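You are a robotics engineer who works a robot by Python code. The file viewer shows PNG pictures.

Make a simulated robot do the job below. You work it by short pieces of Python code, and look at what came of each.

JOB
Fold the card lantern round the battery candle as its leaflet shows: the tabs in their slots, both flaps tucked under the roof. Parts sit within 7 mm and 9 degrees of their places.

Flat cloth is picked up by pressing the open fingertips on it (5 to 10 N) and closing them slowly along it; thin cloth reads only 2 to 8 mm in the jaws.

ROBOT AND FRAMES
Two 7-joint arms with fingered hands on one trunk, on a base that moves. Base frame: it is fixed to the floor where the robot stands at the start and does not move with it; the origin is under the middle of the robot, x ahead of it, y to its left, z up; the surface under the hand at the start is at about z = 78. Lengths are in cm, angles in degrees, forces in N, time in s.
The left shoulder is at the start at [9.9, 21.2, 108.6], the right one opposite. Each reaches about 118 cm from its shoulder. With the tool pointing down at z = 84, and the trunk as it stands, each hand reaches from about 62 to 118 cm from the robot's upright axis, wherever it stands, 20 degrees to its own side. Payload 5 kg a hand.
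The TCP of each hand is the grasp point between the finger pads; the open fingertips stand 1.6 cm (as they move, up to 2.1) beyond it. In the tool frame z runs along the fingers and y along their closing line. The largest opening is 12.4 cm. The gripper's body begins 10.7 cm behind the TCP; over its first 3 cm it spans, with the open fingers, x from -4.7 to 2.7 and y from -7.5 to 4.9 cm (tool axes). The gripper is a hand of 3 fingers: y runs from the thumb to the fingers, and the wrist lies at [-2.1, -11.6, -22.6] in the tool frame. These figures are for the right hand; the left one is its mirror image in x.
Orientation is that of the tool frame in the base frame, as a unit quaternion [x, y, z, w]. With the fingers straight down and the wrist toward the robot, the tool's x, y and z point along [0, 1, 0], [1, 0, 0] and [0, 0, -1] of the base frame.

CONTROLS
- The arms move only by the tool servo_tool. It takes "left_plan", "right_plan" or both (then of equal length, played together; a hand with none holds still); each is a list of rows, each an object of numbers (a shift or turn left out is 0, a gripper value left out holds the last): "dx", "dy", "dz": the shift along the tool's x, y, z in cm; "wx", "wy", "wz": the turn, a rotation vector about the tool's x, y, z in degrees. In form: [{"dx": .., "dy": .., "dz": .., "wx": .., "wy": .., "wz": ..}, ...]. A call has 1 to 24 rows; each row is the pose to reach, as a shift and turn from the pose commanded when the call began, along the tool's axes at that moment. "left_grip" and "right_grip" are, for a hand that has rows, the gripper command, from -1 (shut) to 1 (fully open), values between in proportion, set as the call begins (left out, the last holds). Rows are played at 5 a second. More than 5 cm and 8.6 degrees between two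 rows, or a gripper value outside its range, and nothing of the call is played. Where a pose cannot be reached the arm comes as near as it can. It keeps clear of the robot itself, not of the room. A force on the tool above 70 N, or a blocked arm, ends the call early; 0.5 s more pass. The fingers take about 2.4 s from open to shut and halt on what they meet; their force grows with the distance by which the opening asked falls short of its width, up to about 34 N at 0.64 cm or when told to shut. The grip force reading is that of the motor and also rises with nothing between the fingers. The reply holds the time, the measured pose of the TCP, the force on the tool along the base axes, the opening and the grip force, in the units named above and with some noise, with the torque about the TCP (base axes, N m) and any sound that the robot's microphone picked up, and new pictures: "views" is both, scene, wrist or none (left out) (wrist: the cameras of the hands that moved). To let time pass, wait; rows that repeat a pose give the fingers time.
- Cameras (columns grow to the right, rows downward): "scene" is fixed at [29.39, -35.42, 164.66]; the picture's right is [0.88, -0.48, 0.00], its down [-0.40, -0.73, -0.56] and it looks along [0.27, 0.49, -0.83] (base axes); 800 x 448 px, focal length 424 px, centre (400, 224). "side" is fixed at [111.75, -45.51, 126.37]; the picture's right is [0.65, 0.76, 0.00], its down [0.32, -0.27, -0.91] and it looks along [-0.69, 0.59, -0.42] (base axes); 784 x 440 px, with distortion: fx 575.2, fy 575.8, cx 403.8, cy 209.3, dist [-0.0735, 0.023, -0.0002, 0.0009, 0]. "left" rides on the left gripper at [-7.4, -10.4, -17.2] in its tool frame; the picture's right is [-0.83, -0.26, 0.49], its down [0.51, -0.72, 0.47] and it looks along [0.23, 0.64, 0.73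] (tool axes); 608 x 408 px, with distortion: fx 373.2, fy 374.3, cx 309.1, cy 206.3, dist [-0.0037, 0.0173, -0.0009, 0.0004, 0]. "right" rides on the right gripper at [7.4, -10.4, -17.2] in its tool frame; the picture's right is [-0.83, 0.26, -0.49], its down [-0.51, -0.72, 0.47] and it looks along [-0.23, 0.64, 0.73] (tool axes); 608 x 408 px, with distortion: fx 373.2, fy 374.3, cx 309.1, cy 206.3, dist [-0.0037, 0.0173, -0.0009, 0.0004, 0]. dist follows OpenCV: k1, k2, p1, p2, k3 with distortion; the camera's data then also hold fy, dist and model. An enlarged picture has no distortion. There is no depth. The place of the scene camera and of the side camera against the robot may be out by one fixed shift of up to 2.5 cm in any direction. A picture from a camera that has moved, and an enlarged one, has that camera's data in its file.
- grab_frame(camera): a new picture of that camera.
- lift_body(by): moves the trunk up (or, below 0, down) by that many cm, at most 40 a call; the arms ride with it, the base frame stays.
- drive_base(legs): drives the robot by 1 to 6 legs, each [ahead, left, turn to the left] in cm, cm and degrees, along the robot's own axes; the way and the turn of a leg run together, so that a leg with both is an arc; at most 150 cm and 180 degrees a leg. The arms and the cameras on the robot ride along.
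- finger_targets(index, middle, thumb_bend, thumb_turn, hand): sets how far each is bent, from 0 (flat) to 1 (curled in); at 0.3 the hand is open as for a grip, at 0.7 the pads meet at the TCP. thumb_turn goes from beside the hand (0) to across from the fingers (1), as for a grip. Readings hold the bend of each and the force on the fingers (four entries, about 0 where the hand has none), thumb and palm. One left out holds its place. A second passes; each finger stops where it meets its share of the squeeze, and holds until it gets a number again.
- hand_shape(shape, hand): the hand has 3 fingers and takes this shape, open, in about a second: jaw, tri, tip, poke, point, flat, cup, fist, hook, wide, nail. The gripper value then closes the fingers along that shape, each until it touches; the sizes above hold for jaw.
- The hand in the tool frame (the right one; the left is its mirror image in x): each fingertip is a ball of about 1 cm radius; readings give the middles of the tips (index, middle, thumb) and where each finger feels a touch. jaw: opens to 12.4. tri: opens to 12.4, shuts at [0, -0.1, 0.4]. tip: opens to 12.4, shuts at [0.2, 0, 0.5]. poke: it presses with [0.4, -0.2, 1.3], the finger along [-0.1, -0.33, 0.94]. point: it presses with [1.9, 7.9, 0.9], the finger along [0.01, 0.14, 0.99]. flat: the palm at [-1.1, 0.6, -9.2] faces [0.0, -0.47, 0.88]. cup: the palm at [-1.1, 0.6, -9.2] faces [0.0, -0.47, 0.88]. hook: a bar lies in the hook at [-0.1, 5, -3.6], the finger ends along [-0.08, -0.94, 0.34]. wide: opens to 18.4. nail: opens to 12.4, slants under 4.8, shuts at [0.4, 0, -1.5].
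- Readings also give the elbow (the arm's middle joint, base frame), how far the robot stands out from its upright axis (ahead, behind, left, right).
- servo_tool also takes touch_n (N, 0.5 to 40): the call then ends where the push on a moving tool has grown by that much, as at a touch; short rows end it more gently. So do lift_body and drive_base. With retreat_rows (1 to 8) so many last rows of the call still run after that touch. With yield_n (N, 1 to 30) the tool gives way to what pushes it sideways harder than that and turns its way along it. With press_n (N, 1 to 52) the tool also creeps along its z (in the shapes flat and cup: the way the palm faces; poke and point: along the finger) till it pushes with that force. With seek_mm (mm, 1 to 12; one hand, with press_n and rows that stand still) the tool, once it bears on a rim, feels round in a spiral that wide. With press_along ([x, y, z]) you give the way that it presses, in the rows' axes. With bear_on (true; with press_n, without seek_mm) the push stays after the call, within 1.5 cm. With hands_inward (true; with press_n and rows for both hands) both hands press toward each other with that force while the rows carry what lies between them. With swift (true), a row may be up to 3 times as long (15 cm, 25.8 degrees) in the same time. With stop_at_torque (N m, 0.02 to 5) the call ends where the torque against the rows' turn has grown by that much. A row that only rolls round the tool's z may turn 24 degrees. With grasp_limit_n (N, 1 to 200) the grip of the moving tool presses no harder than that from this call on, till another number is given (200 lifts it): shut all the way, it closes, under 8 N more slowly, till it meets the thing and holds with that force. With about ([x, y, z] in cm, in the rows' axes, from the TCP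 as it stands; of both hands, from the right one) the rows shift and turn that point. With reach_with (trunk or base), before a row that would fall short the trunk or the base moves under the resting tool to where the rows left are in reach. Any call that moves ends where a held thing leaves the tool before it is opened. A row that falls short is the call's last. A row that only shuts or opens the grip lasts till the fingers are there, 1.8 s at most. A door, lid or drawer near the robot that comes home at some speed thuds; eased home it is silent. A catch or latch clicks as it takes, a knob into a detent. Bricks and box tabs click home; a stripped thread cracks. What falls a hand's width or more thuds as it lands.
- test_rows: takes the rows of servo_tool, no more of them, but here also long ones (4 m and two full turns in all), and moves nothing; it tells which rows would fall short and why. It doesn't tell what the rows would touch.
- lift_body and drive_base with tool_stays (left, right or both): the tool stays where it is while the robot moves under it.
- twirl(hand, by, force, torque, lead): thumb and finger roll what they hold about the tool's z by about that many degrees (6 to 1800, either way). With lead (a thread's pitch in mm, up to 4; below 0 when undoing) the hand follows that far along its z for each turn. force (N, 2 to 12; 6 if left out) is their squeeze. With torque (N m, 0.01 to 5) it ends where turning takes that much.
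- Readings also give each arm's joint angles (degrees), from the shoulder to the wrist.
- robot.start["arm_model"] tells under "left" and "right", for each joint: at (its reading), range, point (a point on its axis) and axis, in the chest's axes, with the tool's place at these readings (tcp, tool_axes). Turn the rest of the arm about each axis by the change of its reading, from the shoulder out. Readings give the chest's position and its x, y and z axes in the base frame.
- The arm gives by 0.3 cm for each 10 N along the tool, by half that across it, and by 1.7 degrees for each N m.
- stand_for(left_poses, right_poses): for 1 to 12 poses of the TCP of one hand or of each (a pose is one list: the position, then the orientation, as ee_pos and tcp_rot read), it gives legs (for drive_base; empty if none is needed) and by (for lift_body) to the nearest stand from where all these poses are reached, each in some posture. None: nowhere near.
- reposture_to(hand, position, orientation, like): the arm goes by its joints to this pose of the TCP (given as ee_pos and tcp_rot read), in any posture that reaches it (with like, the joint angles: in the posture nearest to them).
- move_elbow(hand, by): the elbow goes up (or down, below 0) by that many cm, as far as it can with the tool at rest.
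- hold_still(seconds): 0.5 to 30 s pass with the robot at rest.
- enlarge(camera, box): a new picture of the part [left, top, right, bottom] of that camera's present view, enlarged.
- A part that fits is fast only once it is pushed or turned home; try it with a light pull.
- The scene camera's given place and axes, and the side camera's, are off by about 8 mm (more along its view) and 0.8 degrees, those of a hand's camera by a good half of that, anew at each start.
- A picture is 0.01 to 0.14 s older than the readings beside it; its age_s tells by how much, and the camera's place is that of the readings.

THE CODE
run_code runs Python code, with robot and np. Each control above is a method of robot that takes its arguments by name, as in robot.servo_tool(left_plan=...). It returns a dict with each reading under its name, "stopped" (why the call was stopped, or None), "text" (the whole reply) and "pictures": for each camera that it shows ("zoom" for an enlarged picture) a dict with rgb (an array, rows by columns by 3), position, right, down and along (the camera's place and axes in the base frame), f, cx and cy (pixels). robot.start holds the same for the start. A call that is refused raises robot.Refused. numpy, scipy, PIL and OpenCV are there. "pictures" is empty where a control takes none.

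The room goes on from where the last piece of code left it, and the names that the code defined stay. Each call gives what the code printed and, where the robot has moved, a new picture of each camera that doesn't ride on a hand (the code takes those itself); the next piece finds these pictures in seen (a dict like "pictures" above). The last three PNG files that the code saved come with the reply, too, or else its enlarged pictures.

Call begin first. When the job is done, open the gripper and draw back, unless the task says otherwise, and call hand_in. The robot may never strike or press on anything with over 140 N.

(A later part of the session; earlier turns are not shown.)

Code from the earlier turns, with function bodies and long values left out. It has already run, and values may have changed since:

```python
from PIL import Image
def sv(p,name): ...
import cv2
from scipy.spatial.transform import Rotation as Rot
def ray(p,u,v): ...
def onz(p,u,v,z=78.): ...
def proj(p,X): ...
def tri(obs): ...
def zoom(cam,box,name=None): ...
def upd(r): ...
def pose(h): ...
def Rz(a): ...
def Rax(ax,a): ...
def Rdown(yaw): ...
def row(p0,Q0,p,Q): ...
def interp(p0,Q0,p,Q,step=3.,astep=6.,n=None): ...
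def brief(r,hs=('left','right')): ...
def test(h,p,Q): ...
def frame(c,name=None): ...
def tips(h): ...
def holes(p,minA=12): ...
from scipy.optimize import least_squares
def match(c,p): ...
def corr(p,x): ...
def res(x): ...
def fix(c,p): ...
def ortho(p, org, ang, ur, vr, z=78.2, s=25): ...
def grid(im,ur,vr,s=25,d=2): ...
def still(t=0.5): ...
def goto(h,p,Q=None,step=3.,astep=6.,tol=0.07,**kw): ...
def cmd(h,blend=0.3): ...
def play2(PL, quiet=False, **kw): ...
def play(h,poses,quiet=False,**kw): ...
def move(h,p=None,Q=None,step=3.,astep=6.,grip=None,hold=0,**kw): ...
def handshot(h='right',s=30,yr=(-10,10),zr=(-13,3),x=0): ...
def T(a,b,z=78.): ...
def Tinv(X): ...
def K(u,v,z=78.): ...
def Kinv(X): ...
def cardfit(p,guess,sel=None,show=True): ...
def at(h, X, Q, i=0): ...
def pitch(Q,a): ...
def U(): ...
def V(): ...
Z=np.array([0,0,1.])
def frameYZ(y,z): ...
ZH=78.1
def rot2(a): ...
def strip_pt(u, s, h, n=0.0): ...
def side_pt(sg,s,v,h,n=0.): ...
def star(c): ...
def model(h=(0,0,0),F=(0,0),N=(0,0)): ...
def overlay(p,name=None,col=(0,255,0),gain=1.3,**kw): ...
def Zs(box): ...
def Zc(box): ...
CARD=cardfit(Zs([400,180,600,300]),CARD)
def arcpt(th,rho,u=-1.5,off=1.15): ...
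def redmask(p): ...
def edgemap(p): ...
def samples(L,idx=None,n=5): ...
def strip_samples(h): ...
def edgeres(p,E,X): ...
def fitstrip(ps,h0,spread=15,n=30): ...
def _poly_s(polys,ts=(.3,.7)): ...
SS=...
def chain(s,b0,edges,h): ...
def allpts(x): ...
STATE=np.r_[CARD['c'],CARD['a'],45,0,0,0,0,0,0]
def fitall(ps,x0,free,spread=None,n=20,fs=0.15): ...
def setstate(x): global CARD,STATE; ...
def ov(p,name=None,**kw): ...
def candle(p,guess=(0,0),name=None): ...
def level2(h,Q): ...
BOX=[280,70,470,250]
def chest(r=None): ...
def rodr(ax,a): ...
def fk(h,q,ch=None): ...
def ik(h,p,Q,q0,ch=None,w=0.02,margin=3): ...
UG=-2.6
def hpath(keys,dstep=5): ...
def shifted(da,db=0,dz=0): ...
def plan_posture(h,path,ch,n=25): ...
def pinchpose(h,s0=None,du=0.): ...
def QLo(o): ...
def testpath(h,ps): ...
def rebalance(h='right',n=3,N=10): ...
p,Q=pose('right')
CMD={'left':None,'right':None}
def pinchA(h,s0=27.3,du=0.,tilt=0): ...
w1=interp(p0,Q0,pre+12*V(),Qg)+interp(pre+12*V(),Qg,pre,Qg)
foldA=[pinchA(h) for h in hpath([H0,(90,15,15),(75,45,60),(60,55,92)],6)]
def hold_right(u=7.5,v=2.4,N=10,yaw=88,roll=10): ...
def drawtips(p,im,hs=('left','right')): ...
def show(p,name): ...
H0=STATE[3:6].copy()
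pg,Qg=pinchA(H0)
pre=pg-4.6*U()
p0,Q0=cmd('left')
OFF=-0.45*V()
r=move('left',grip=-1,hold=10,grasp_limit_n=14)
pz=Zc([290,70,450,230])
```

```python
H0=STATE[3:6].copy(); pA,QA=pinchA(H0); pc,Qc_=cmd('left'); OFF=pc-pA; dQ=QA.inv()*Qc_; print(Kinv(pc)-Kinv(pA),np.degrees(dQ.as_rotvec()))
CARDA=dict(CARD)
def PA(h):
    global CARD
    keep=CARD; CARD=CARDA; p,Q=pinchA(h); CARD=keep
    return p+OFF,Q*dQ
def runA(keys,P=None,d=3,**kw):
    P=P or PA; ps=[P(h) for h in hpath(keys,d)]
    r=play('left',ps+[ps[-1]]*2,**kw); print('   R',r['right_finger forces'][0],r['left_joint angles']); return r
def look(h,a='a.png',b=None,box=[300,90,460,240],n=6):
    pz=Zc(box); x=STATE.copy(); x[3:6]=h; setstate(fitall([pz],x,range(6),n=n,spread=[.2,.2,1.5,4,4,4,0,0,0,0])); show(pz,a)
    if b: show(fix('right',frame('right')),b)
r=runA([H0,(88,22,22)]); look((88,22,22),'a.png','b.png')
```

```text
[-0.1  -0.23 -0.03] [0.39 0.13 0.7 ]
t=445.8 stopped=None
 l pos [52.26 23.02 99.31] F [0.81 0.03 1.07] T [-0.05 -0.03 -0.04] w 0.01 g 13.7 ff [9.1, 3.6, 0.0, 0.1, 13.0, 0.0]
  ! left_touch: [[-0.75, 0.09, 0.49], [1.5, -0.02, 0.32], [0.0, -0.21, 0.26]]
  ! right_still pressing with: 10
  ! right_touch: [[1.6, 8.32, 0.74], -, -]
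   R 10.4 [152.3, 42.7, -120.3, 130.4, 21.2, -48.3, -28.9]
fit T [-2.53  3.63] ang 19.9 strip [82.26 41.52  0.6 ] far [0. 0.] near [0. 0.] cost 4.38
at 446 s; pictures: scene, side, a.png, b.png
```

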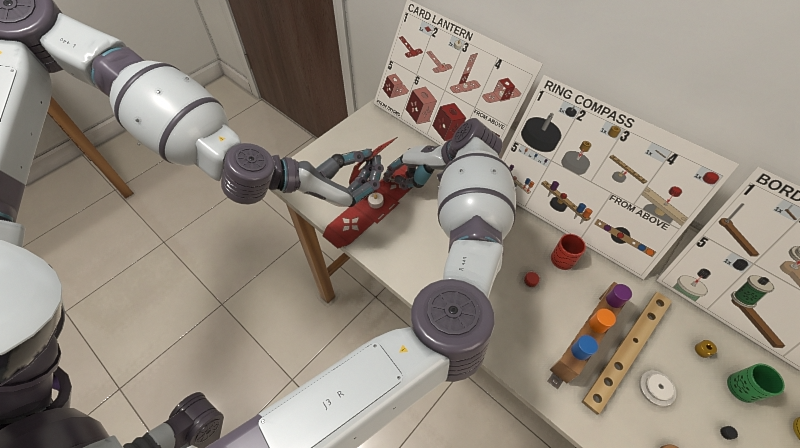

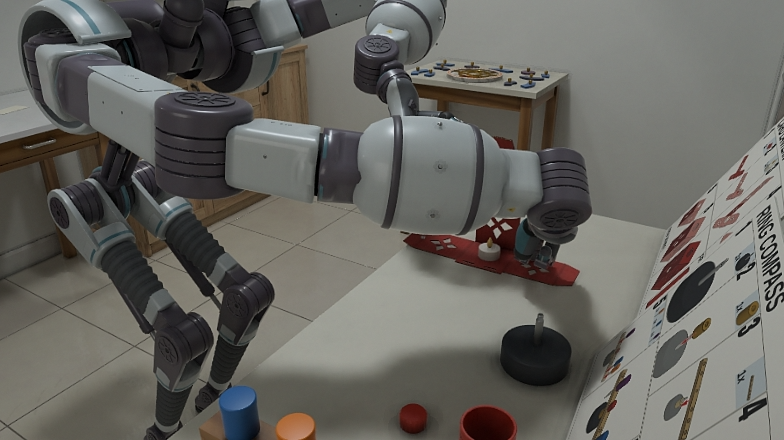

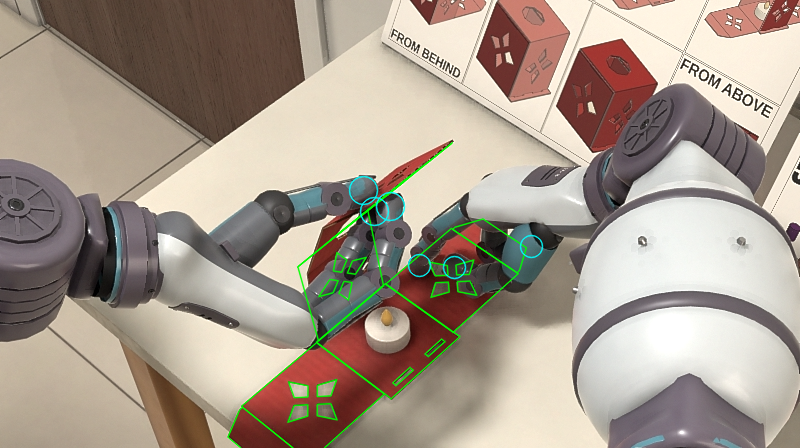

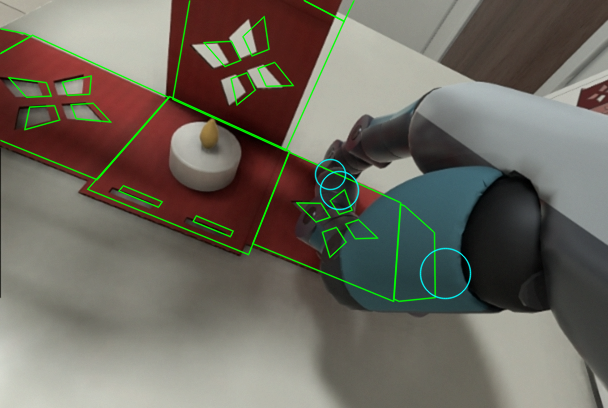

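```python
NS=len(SS)
def refit_cam(p,x=None,sel=None):
    X=allpts(STATE if x is None else x); X=X[NS:] if sel is None else X[sel]; E=edgemap(p)
    def f(y): return np.r_[edgeres(corr(p,y),E,X),y*np.array([.1,.1,.1,.06,.06,.06])]
    y=least_squares(f,np.zeros(6),loss='cauchy',f_scale=0.4).x
    s=least_squares(f,y,loss='cauchy',f_scale=0.1); print('cam',s.x,'cost %.2f'%s.cost); return s.x
pr=fix('right',frame('right')); RC=refit_cam(pr); pr2=corr(pr,RC)
pz=Zc([300,90,460,240]); pl=fix('left',frame('left'))
x=STATE.copy(); x[3:6]=(88,22,22)
setstate(fitall([pz,pr2],x,(3,4,5),n=12,spread=[.2,.2,1.5,4,8,8,0,0,0,0])); show(pz,'a.png'); show(pr2,'b.png'); show(pl,'c.png')
```

```text
cam [ 2.55 -3.37 -1.71 -8.6  -2.06 -1.02] cost 1.54
fit T [-2.53  3.63] ang 19.9 strip [81.87 42.37  0.04] far [0. 0.] near [0. 0.] cost 10.46
at 446 s; pictures: a.png, b.png, c.png
```

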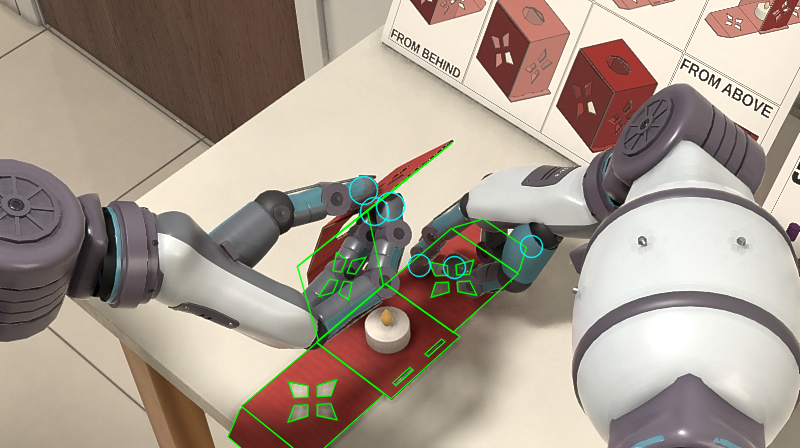

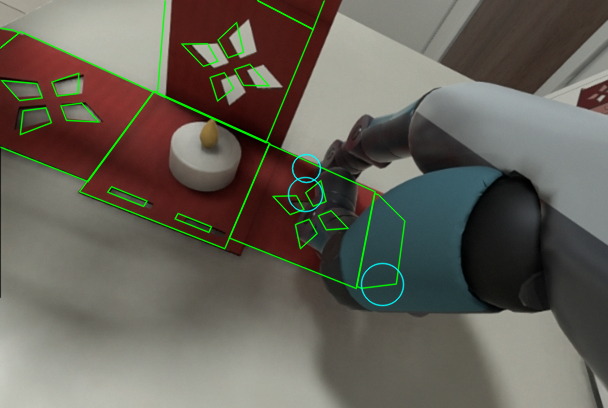

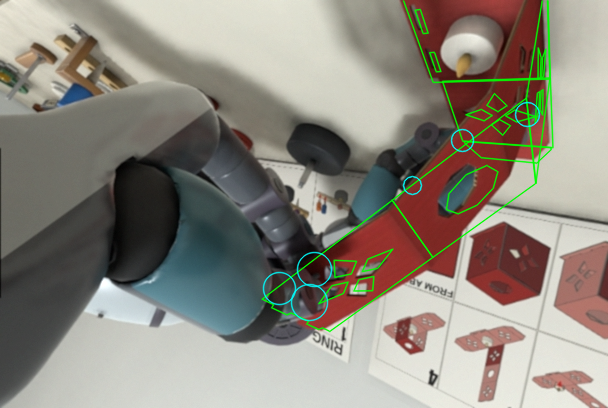

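```python
def gm(z):
    return np.vstack([z/(1+z),1/(1+z)**2,-2/(1+z)**3])
def refit_cam(p,x=None,sel=None,n=25):
    X=allpts(STATE if x is None else x); X=X[NS:] if sel is None else X[sel]; E=edgemap(p); rng=np.random.default_rng(0); best=None
    def f(y): return np.r_[edgeres(corr(p,y),E,X),y*np.array([.1,.1,.1,.08,.08,.08])]
    for k in range(n):
        y=rng.normal(size=6)*[.3,.3,.3,.7,.7,.5]*(k>0)
        s=least_squares(f,y,loss=gm,f_scale=0.15,max_nfev=30)
        if best is None or s.cost<best.cost: best=s
    print('cam',best.x,'cost %.2f'%best.cost); return best.x
def fitall(ps,x0,free,spread=None,n=20,fs=0.15):
    Es=[edgemap(p) for p in ps]; rng=np.random.default_rng(1); x0=np.array(x0,float); free=list(free)
    sp=np.array([1,1,5,8,8,8,5,5,5,5.] if spread is None else spread)[free]
    def f(y):
        x=x0.copy(); x[free]=y; X=allpts(x); return np.concatenate([edgeres(p,E,X) for p,E in zip(ps,Es)]+[(y-x0[free])/sp*0.05])
    best=None; sc=np.array([1,1,5,5,5,5,5,5,5,5.])[free]
    for k in range(n):
        y=x0[free]+(rng.normal(size=len(free))*sp if k else 0)
        if k%2==1: y=least_squares(f,y,loss=gm,f_scale=0.5,x_scale=sc,max_nfev=15).x
        s=least_squares(f,y,loss=gm,f_scale=fs,x_scale=sc,max_nfev=25)
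        if best is None or s.cost<best.cost: best=s
    x=x0.copy(); x[free]=best.x; print('fit T',Tinv(np.r_[x[:2],78])[:2],'ang %.1f'%x[2],'strip',x[3:6],'far',x[6:8],'near',x[8:],'cost %.2f'%best.cost); return x
RC=refit_cam(pr); pr2=corr(pr,RC)
x=STATE.copy(); x[3:6]=(88,22,22)
setstate(fitall([pz,pr2,pl],x,(3,4,5),n=12,spread=[.2,.2,1.5,4,8,8,0,0,0,0])); show(pz,'a.png'); show(pr2,'b.png'); show(pl,'c.png')
```

```text
cam [ 0.87 -0.55  0.18 -1.5  -1.14  0.18] cost 0.77
fit T [-2.53  3.63] ang 19.9 strip [88.45 29.52  7.01] far [0. 0.] near [0. 0.] cost 6.03
at 446 s; pictures: a.png, b.png, c.png
```

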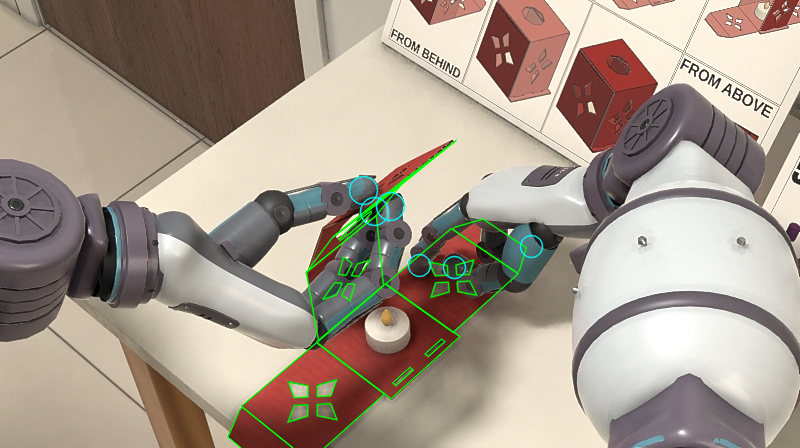

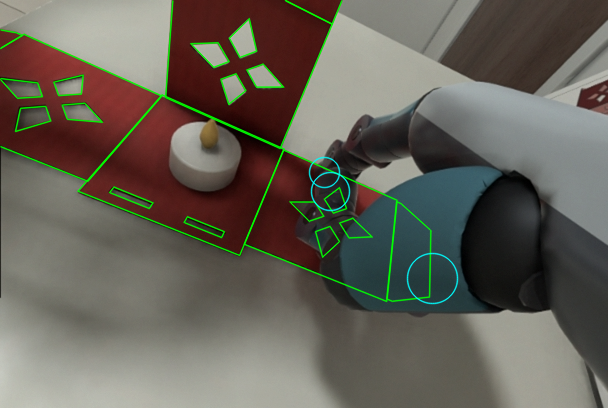

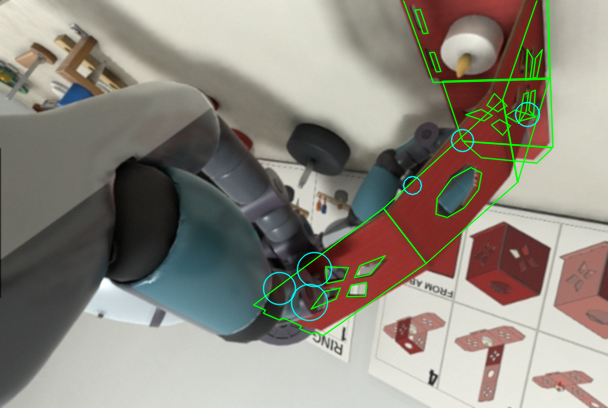

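```python
def look(h,free=(3,4,5),n=8,box=[300,90,460,240],save=True,spread=[.2,.2,1.5,4,8,8,0,0,0,0]):
    pz=Zc(box); pr2=corr(fix('right',frame('right')),RC); pl=fix('left',frame('left'))
    x=STATE.copy(); x[3:6]=h
    setstate(fitall([pz,pr2,pl],x,free,n=n,spread=spread))
    if save: show(pz,'a.png'); show(pr2,'b.png'); show(pl,'c.png')
    return pz,pr2,pl
r=runA([(88,22,22),(78,42,58)]); _=look((78,48,45))
```

```text
t=449.9 stopped=None
 l pos [52.8  21.22 93.86] F [-0.16 -0.39  0.84] T [-0.02  0.04 -0.04] w 0.01 g 13.5 ff [8.1, 3.9, 0.1, 0.1, 12.6, 0.1]
  ! left_touch: [[-0.77, 0.17, 0.5], [1.67, 0.13, 0.49], [0.06, -0.07, 0.31]]
  ! right_still pressing with: 10
  ! right_touch: [[1.34, 8.4, 0.77], -, -]
   R 9.6 [147.3, 27.5, -118.6, 125.0, 40.0, -75.3, -67.1]
fit T [-2.53  3.63] ang 19.9 strip [78.97 40.81 61.38] far [0. 0.] near [0. 0.] cost 6.22
at 450 s; pictures: scene, side, a.png, b.png, c.png
```

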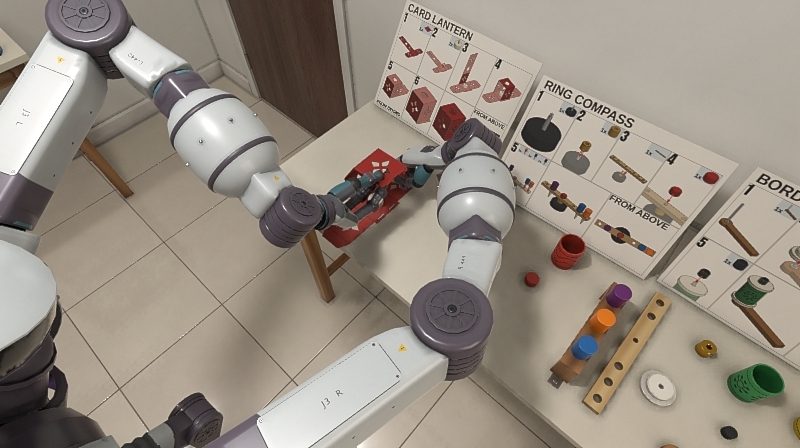

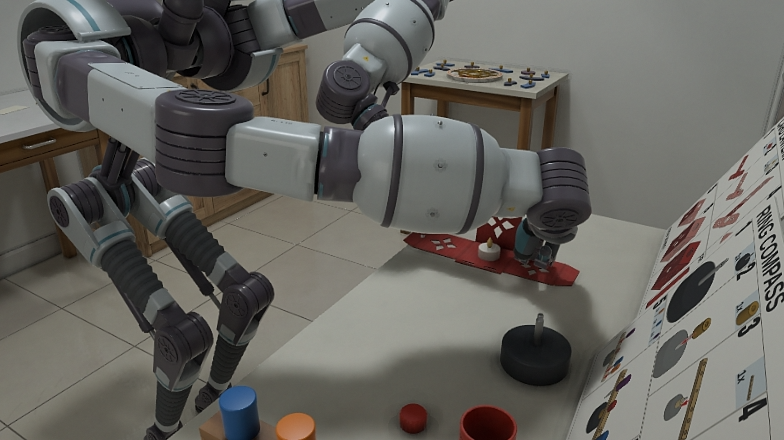

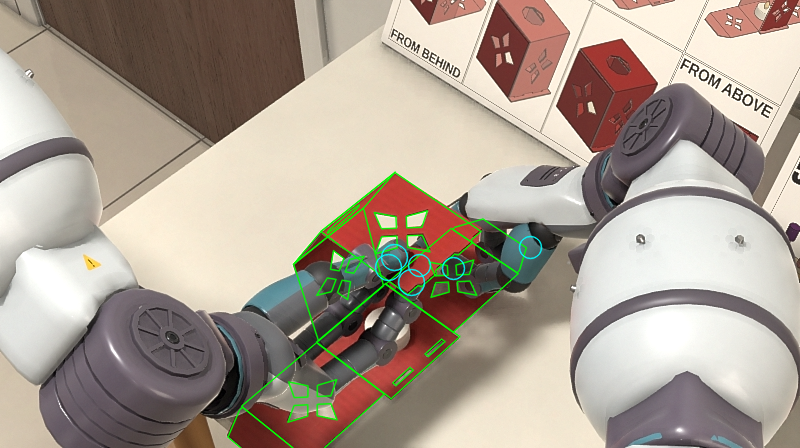

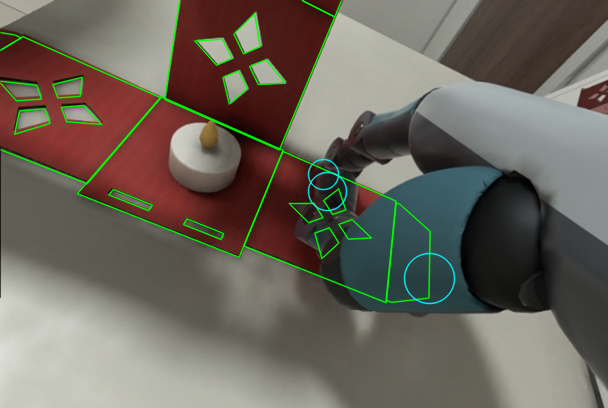

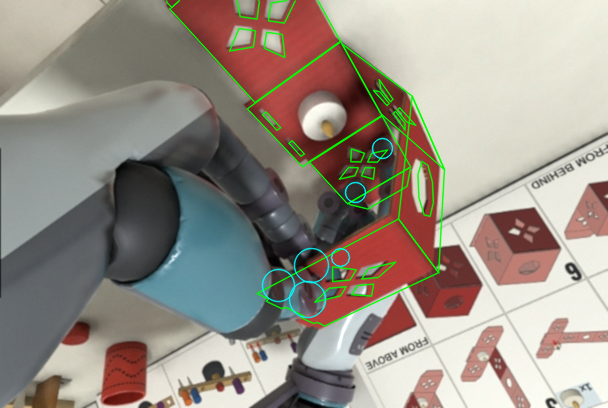

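```python
keys=[(78,42,58),(72,62,89)]
ps=[PA(h) for h in hpath(keys,3)]; t=testpath('left',ps); print(t)
if 'every' in t:
    r=runA(keys); _=look((72,62,92),save=False)
    r=runA([(72,62,89),(82,32,58)]); r=upd(robot.hold_still(seconds=1.5)); brief(r,('left',)); _=look((82,32,61))
```

```text
every row is in reach
t=453.4 stopped=None
 l pos [52.47 22.14 88.21] F [-0.34 -0.68 -0.24] T [-0.02 -0.02  0.  ] w 0.01 g 14.0 ff [8.7, 4.4, 0.1, 0.0, 13.7, 0.1]
  ! left_touch: [[-0.92, -0.03, 0.52], [1.48, 0.08, 0.51], [0.01, -0.06, 0.36]]
  ! right_still pressing with: 10
  ! right_touch: [[1.59, 8.3, 0.79], -, -]
   R 10.2 [142.8, 12.7, -128.3, 117.2, 42.8, -98.5, -90.7]
fit T [-2.53  3.63] ang 19.9 strip [73.05 62.43 87.69] far [0. 0.] near [0. 0.] cost 7.28
t=458.4 stopped=None
 l pos [52.57 21.46 95.1 ] F [0.23 0.03 0.77] T [0.02 0.03 0.01] w 0.01 g 14.3 ff [8.1, 4.8, 0.0, 0.0, 13.1, 0.0]
  ! left_touch: [[-0.85, 0.12, 0.46], [1.49, 0.13, 0.51], [-0.04, -0.09, 0.32]]
  ! right_still pressing with: 10
  ! right_touch: [[1.67, 8.08, 0.85], -, -]
   R 10.0 [139.8, 32.4, -110.2, 125.6, 37.2, -76.5, -69.7]
t=459.9 stopped=None
 l pos [52.61 21.48 95.09] F [-0.32 -0.25  0.23] T [ 0.03  0.   -0.02] w 0.01 g 14.5 ff [8.2, 4.6, 0.1, 0.0, 13.1, 0.0]
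  ! left_touch: [[-0.89, 0.15, 0.4], [1.55, 0.12, 0.53], [-0.06, -0.16, 0.34]]
  ! right_still pressing with: 10
  ! right_touch: [[1.48, 8.48, 0.71], -, -]
fit T [-2.53  3.63] ang 19.9 strip [80.96 34.17 57.95] far [0. 0.] near [0. 0.] cost 6.70
at 460 s; pictures: scene, side, a.png, b.png, c.png
```

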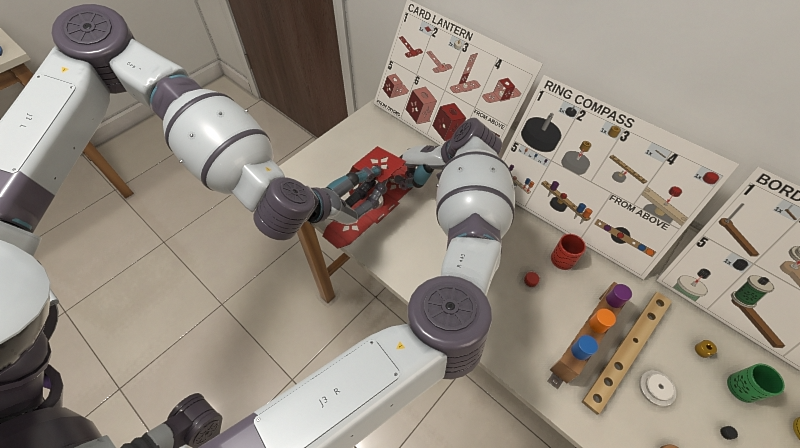

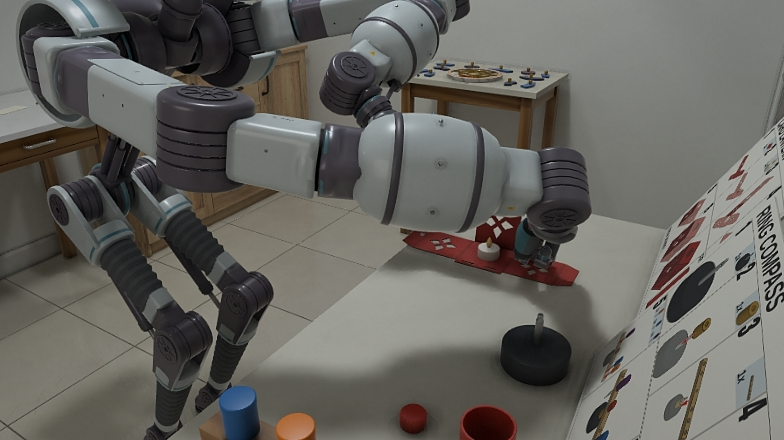

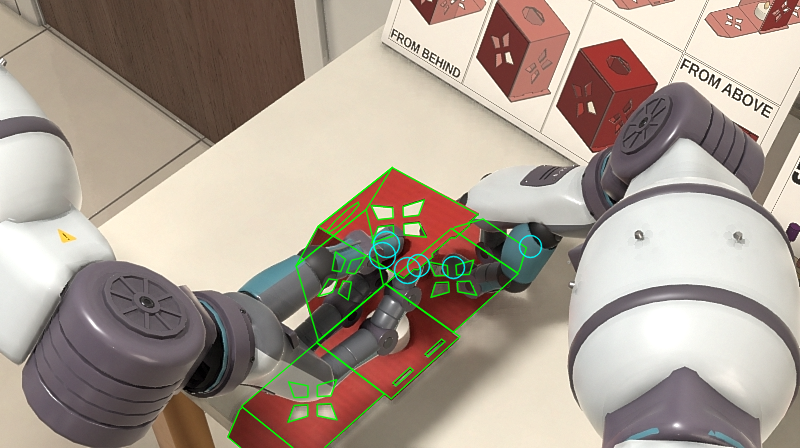

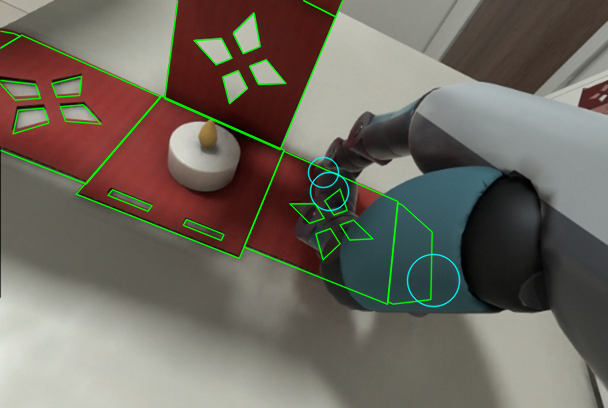

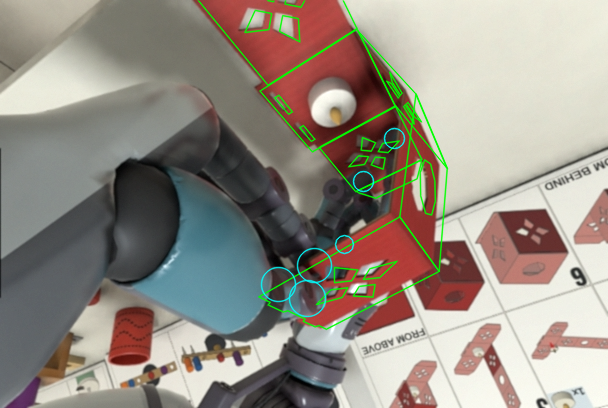

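```python
for g in (-0.88,-0.7,-0.5,-0.25):
    r=move('left',grip=g,hold=4,quiet=True); print(g,r['left_gripper_width'],r['left_finger forces'])
p,Q=cmd('left'); r=move('left',p-5.5*U(),Q,step=0.8,hold=2)
_=look((82,32,58))
```

```text
-0.88 0.68 [0.0, 0.0, 0.0, 0.1, 0.0, 0.0]
-0.7 1.83 [0.1, 0.1, 0.0, 0.0, 0.0, 0.0]
-0.5 3.0 [0.0, 0.0, 0.0, 0.0, 0.1, 0.0]
-0.25 4.41 [0.0, 0.1, 0.0, 0.0, 0.1, 0.0]
t=469.5 stopped=None
 l pos [47.54 19.72 95.15] F [-0.72  0.26  0.07] T [-0.01  0.02  0.  ] w 4.42 g 0.0 ff [0.0, 0.0, 0.1, 0.0, 0.0, 0.1]
  ! right_still pressing with: 10
  ! right_touch: [[1.42, 8.27, 0.8], -, -]
fit T [-2.53  3.63] ang 19.9 strip [83.89 28.2  64.36] far [0. 0.] near [0. 0.] cost 6.97
at 469 s; pictures: scene, side, a.png, b.png, c.png
```

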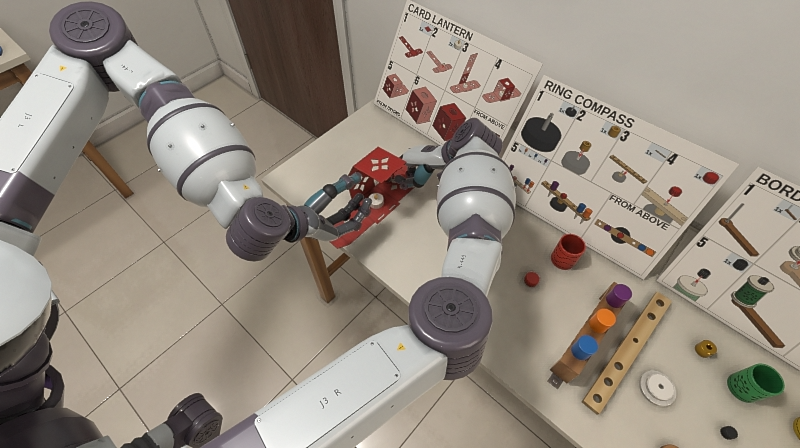

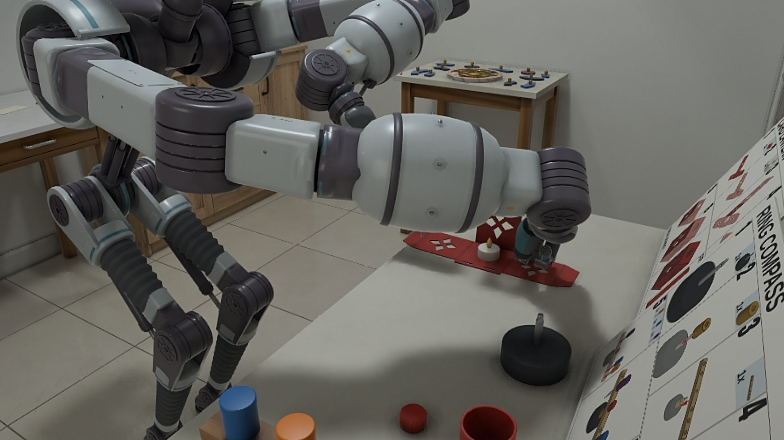

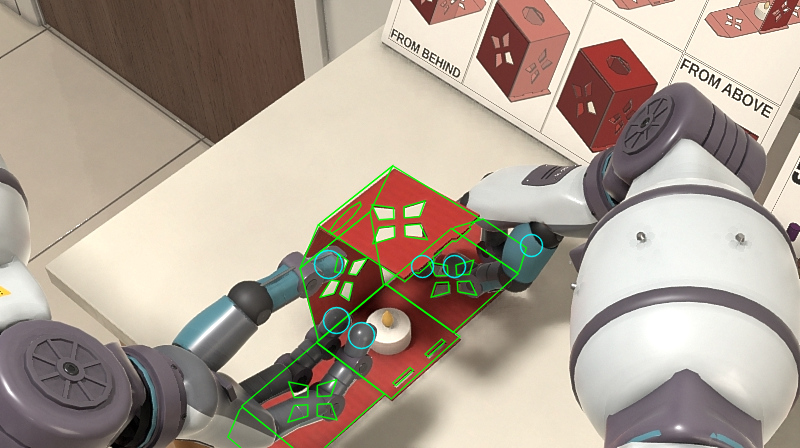

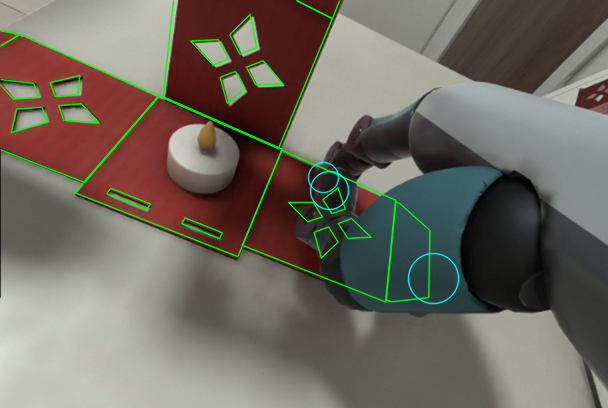

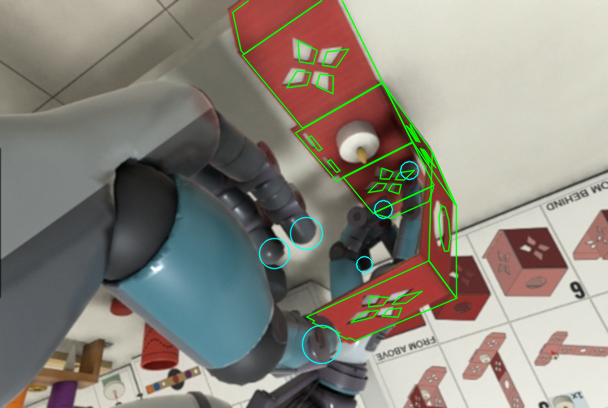

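```python
H0=STATE[3:6].copy(); S0=24.1; TILT=15
pg,Qg=pinchpose(H0); pre=pg-5.3*U(); p0,Q0=cmd('left')
print(Kinv(p0),Kinv(pre))
def rollpose(phi,tilt):
    n=rot2(phi+90); nv=V()*n[0]+Z*n[1]; return frameYZ(-nv,U())*Rot.from_euler('y',-tilt,degrees=True)
n=30; w=[(p0+(pre-p0)*k/n,rollpose(172+180+(H0.sum()-352)*k/n,15*k/n)) for k in range(1,n+1)]
print(np.degrees((w[0][1]*Q0.inv()).magnitude()),np.degrees((w[-1][1]*Qg.inv()).magnitude()))
foldB=[pinchpose(h) for h in hpath([H0,(86,70,80),(87,88,92),(90,90,90)],6)]
print(testpath('left',w)); print(testpath('left',w[2::3]+[(pg,Qg)]+foldB[::2]+[foldB[-1]]))
```

```text
[-8.75 -4.37 95.12] [-8.29 -1.04 94.65]
6.804435506033759 0.0
every row is in reach
every row is in reach
at 469 s; pictures: scene, side
```

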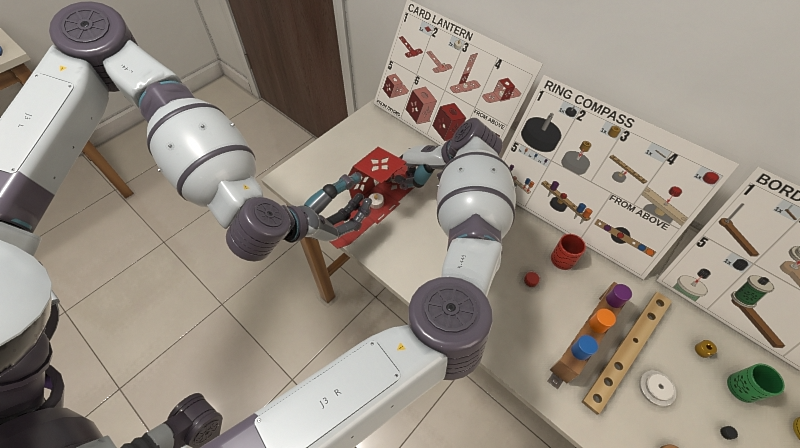

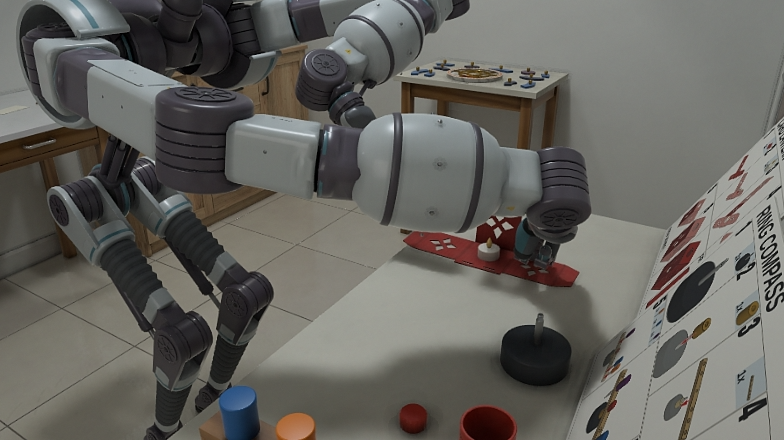

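```python
r=play('left',w+[w[-1]]*3); print(r['left_joint angles'],Tinv(np.array(r['left_elbow'])),Kinv(tips('left')))
_=look(H0,free=range(6),n=4,spread=[.2,.2,1,2,3,3,0,0,0,0])
```

```text
t=477.1 stopped=None
 l pos [46.82 22.83 94.65] F [-0.1   0.18 -0.04] T [0.01 0.04 0.01] w 4.42 g 0.0 ff [0.0, 0.1, 0.0, 0.0, 0.0, 0.1]
  ! right_still pressing with: 10
  ! right_touch: [[1.31, 8.39, 0.73], -, -]
[46.5, 29.1, -35.1, 124.1, -91.9, -34.8, 110.3] [-61.72  39.47  68.43] [[-8.08 -1.93 97.98]
 [-7.38  0.45 97.83]
 [-8.03 -1.38 91.27]]
fit T [-2.61  3.62] ang 19.2 strip [82.06 32.67 54.78] far [0. 0.] near [0. 0.] cost 6.14
at 477 s; pictures: scene, side, a.png, b.png, c.png
```

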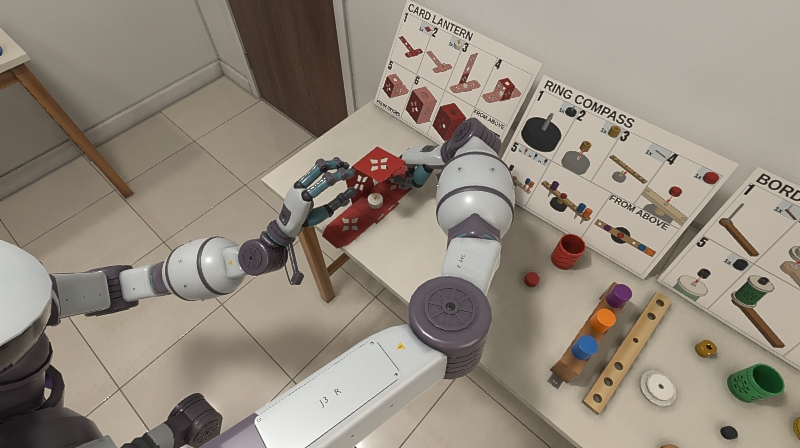

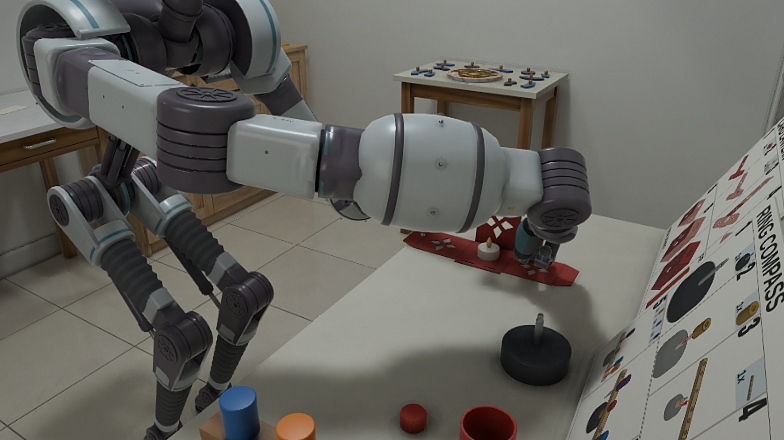

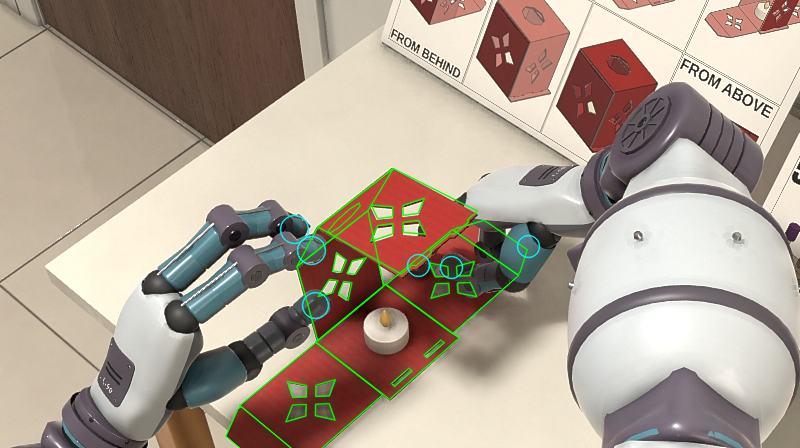

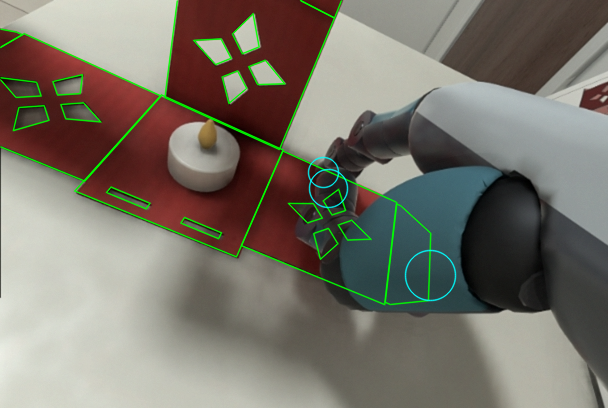

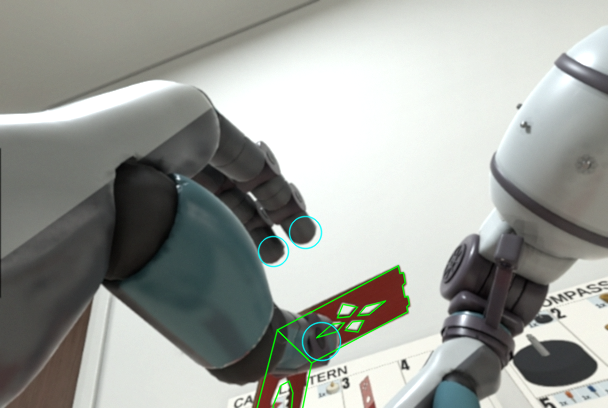

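```python
H0=np.array([82.5,31.5,57.5]); pg,Qg=pinchpose(H0)
r=move('left',pg-2.5*U(),Qg,step=0.8,astep=2,hold=1,quiet=True)
r=move('left',pg,Qg,step=0.6,hold=2,touch_n=3)
r=move('left',grip=-0.75,hold=8,grasp_limit_n=16,quiet=True)
r=move('left',grip=-1,hold=10,grasp_limit_n=16); print(r['left_fingertips'],Kinv(tips('left')))
_=look(H0,free=range(6),n=4,spread=[.2,.2,1,2,3,3,0,0,0,0])
```

```text
t=480.1 stopped=None
 l pos [51.78 24.82 94.61] F [ 0.23  0.26 -0.35] T [ 0.01 -0.01  0.03] w 4.42 g 0.1 ff [0.0, 0.0, 0.0, 0.1, 0.1, 0.0]
  ! right_still pressing with: 10
  ! right_touch: [[1.47, 8.26, 0.69], -, -]
t=485.8 stopped=None
 l pos [51.81 24.83 94.6 ] F [0.86 0.27 0.  ] T [-0.01 -0.03  0.03] w 0.02 g 16.6 ff [9.9, 4.2, 0.0, 0.1, 14.4, 0.0]
  ! left_touch: [[-0.94, -0.04, 0.44], [1.6, 0.17, 0.44], [-0.08, -0.17, 0.31]]
  ! right_still pressing with: 10
  ! right_touch: [[1.44, 8.26, 0.7], -, -]
[[-0.94, 0.81, 0.46], [1.53, 0.89, 0.44], [0.01, -0.9, 0.31]] [[-2.63 -1.9  95.55]
 [-2.    0.48 95.28]
 [-2.53 -1.19 93.72]]
fit T [-2.59  3.63] ang 19.3 strip [81.41 33.36 60.27] far [0. 0.] near [0. 0.] cost 6.38
at 486 s; pictures: scene, side, a.png, b.png, c.png
```

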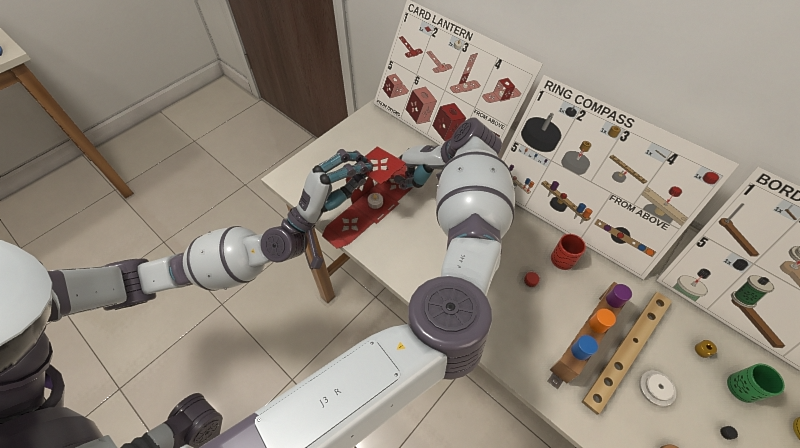

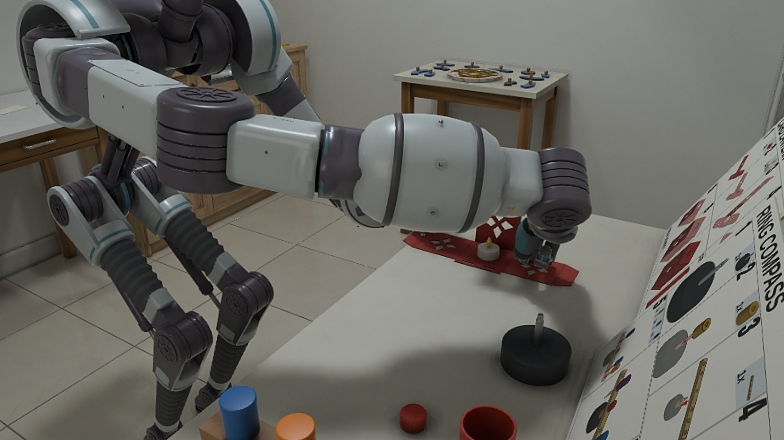

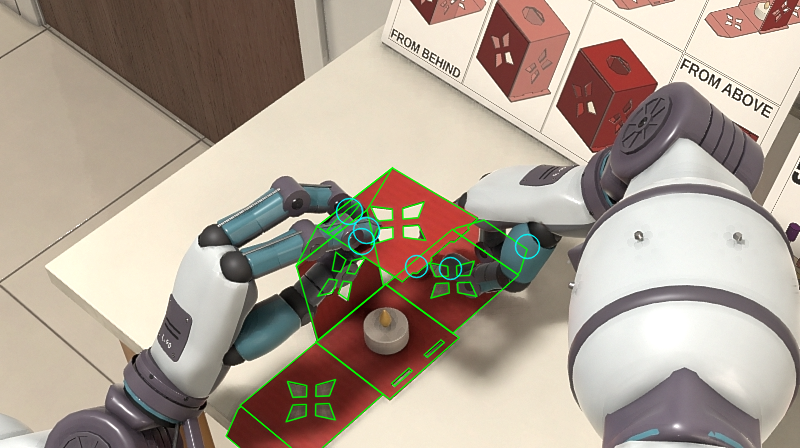

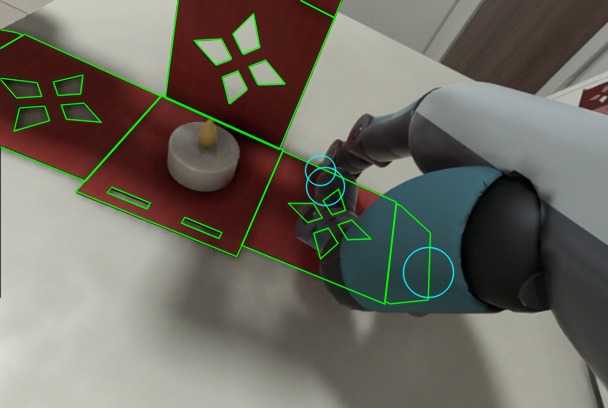

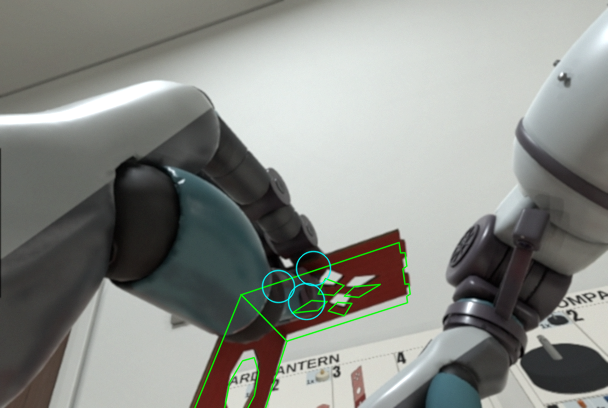

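```python
def hik(vend,zend,phi):
    # hinge angles that put the wall's shoulder (s=29.85) at (vend,zend)
    P=np.array([vend-4,zend-ZH])-8.85*rot2(phi); d=np.linalg.norm(P)
    h2=np.degrees(np.arccos((d*d-81-64)/(2*72))); h1=np.degrees(np.arctan2(P[1],P[0])-np.arctan2(8*np.sin(np.radians(h2)),9+8*np.cos(np.radians(h2))))
    return np.array([h1,h2,phi-h1-h2])
print(hik(-4,78.25,270),hik(-4.8,79.9,262))
H0=np.array([82.3,32.,57.5]); CARDB=dict(CARD); pB,QB=pinchpose(H0); pc,Qc_=cmd('left'); OFFB=pc-pB; dQB=QB.inv()*Qc_; print(Kinv(pc)-Kinv(pB),np.degrees(dQB.as_rotvec()))
def PB(h):
    global CARD
    keep=CARD; CARD=CARDB; p,Q=pinchpose(h); CARD=keep
    return p+OFFB,Q*dQB
H1=hik(-4.8,80.0,262)
ps=[PB(h) for h in hpath([H0,H1],3)]; t=testpath('left',ps); print(t)
if 'every' in t:
    r=runA([H0,H1],P=PB); _=look(H1,free=range(6),n=6,spread=[.2,.2,1,3,4,4,0,0,0,0])
    print('end',Kinv(strip_pt(0,29.85,STATE[3:6])),STATE[3:6].sum())
```

```text
[90. 90. 90.] [88.24 80.46 93.3 ]
[ 0.07  0.04 -0.07] [ 0.12 -0.29 -0.15]
every row is in reach
t=492.9 stopped=None
 l pos [52.55 21.98 85.83] F [-0.37 -0.24 -0.02] T [-0.03 -0.03 -0.03] w 0.02 g 16.1 ff [10.7, 4.8, 0.0, 0.0, 15.2, 0.0]
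  ! left_touch: [[-0.9, 0.06, 0.49], [1.7, 0.17, 0.43], [-0.06, -0.17, 0.27]]
  ! right_still pressing with: 10
  ! right_touch: [[1.55, 8.22, 0.74], -, -]
   R 9.8 [101.4, 51.8, -86.9, 124.1, -15.6, -33.4, 14.1]
fit T [-2.71  3.8 ] ang 18.0 strip [89.18 79.68 91.7 ] far [0. 0.] near [0. 0.] cost 7.65
end [ 0.   -5.17 79.91] 260.56748250128703
at 493 s; pictures: scene, side, a.png, b.png, c.png
```

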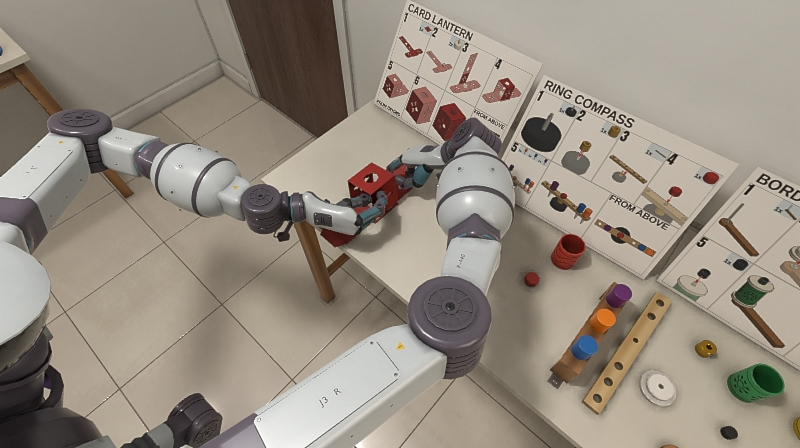

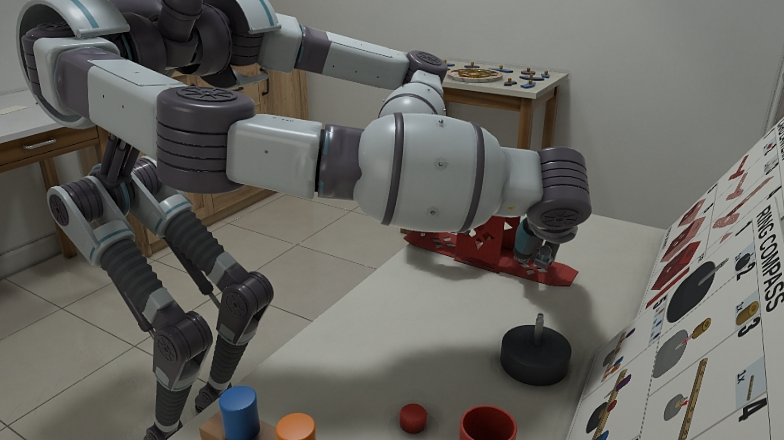

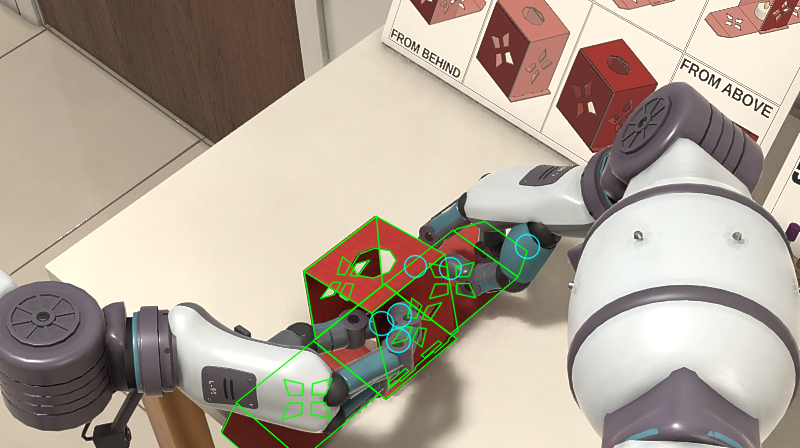

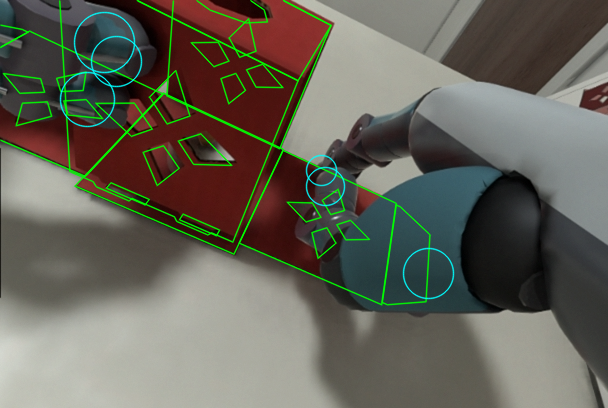

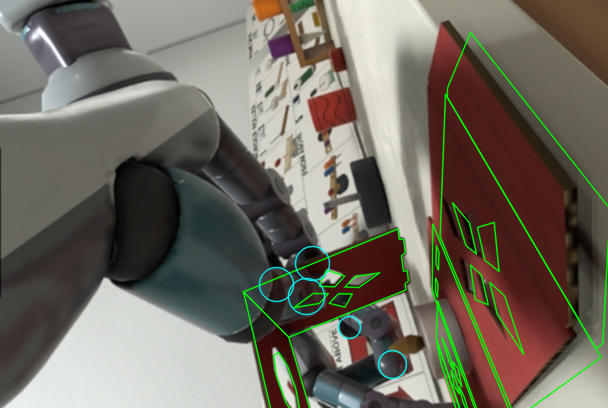

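```python
H2=hik(-4.05,79.1,269)
r=runA([H1,H2],P=PB,d=1.5)
def bright(p,g=2.0,gam=0.8): return np.clip(255*(np.clip(p['rgb']/255.*g,0,1))**gam,0,255).astype(np.uint8)
def closeups():
    Image.fromarray(bright(zoom('side',[445,230,525,280]))).save('a.png')
    Image.fromarray(bright(zoom('left',[340,180,520,340]))).save('b.png')
    Image.fromarray(bright(zoom('right',[50,140,290,290]))).save('c.png')
closeups()
```

```text
t=494.4 stopped=None
 l pos [52.7  22.1  84.94] F [-0.79 -0.9   0.31] T [-0.05 -0.02  0.01] w 0.02 g 15.9 ff [10.9, 4.7, 0.1, 0.1, 15.1, 0.0]
  ! left_touch: [[-0.88, 0.03, 0.5], [1.63, 0.08, 0.38], [-0.14, -0.21, 0.29]]
  ! right_still pressing with: 10
  ! right_touch: [[1.42, 8.34, 0.71], -, -]
   R 9.9 [107.1, 50.8, -92.8, 124.1, -10.3, -36.4, 7.6]
at 494 s; pictures: scene, side, a.png, b.png, c.png
```

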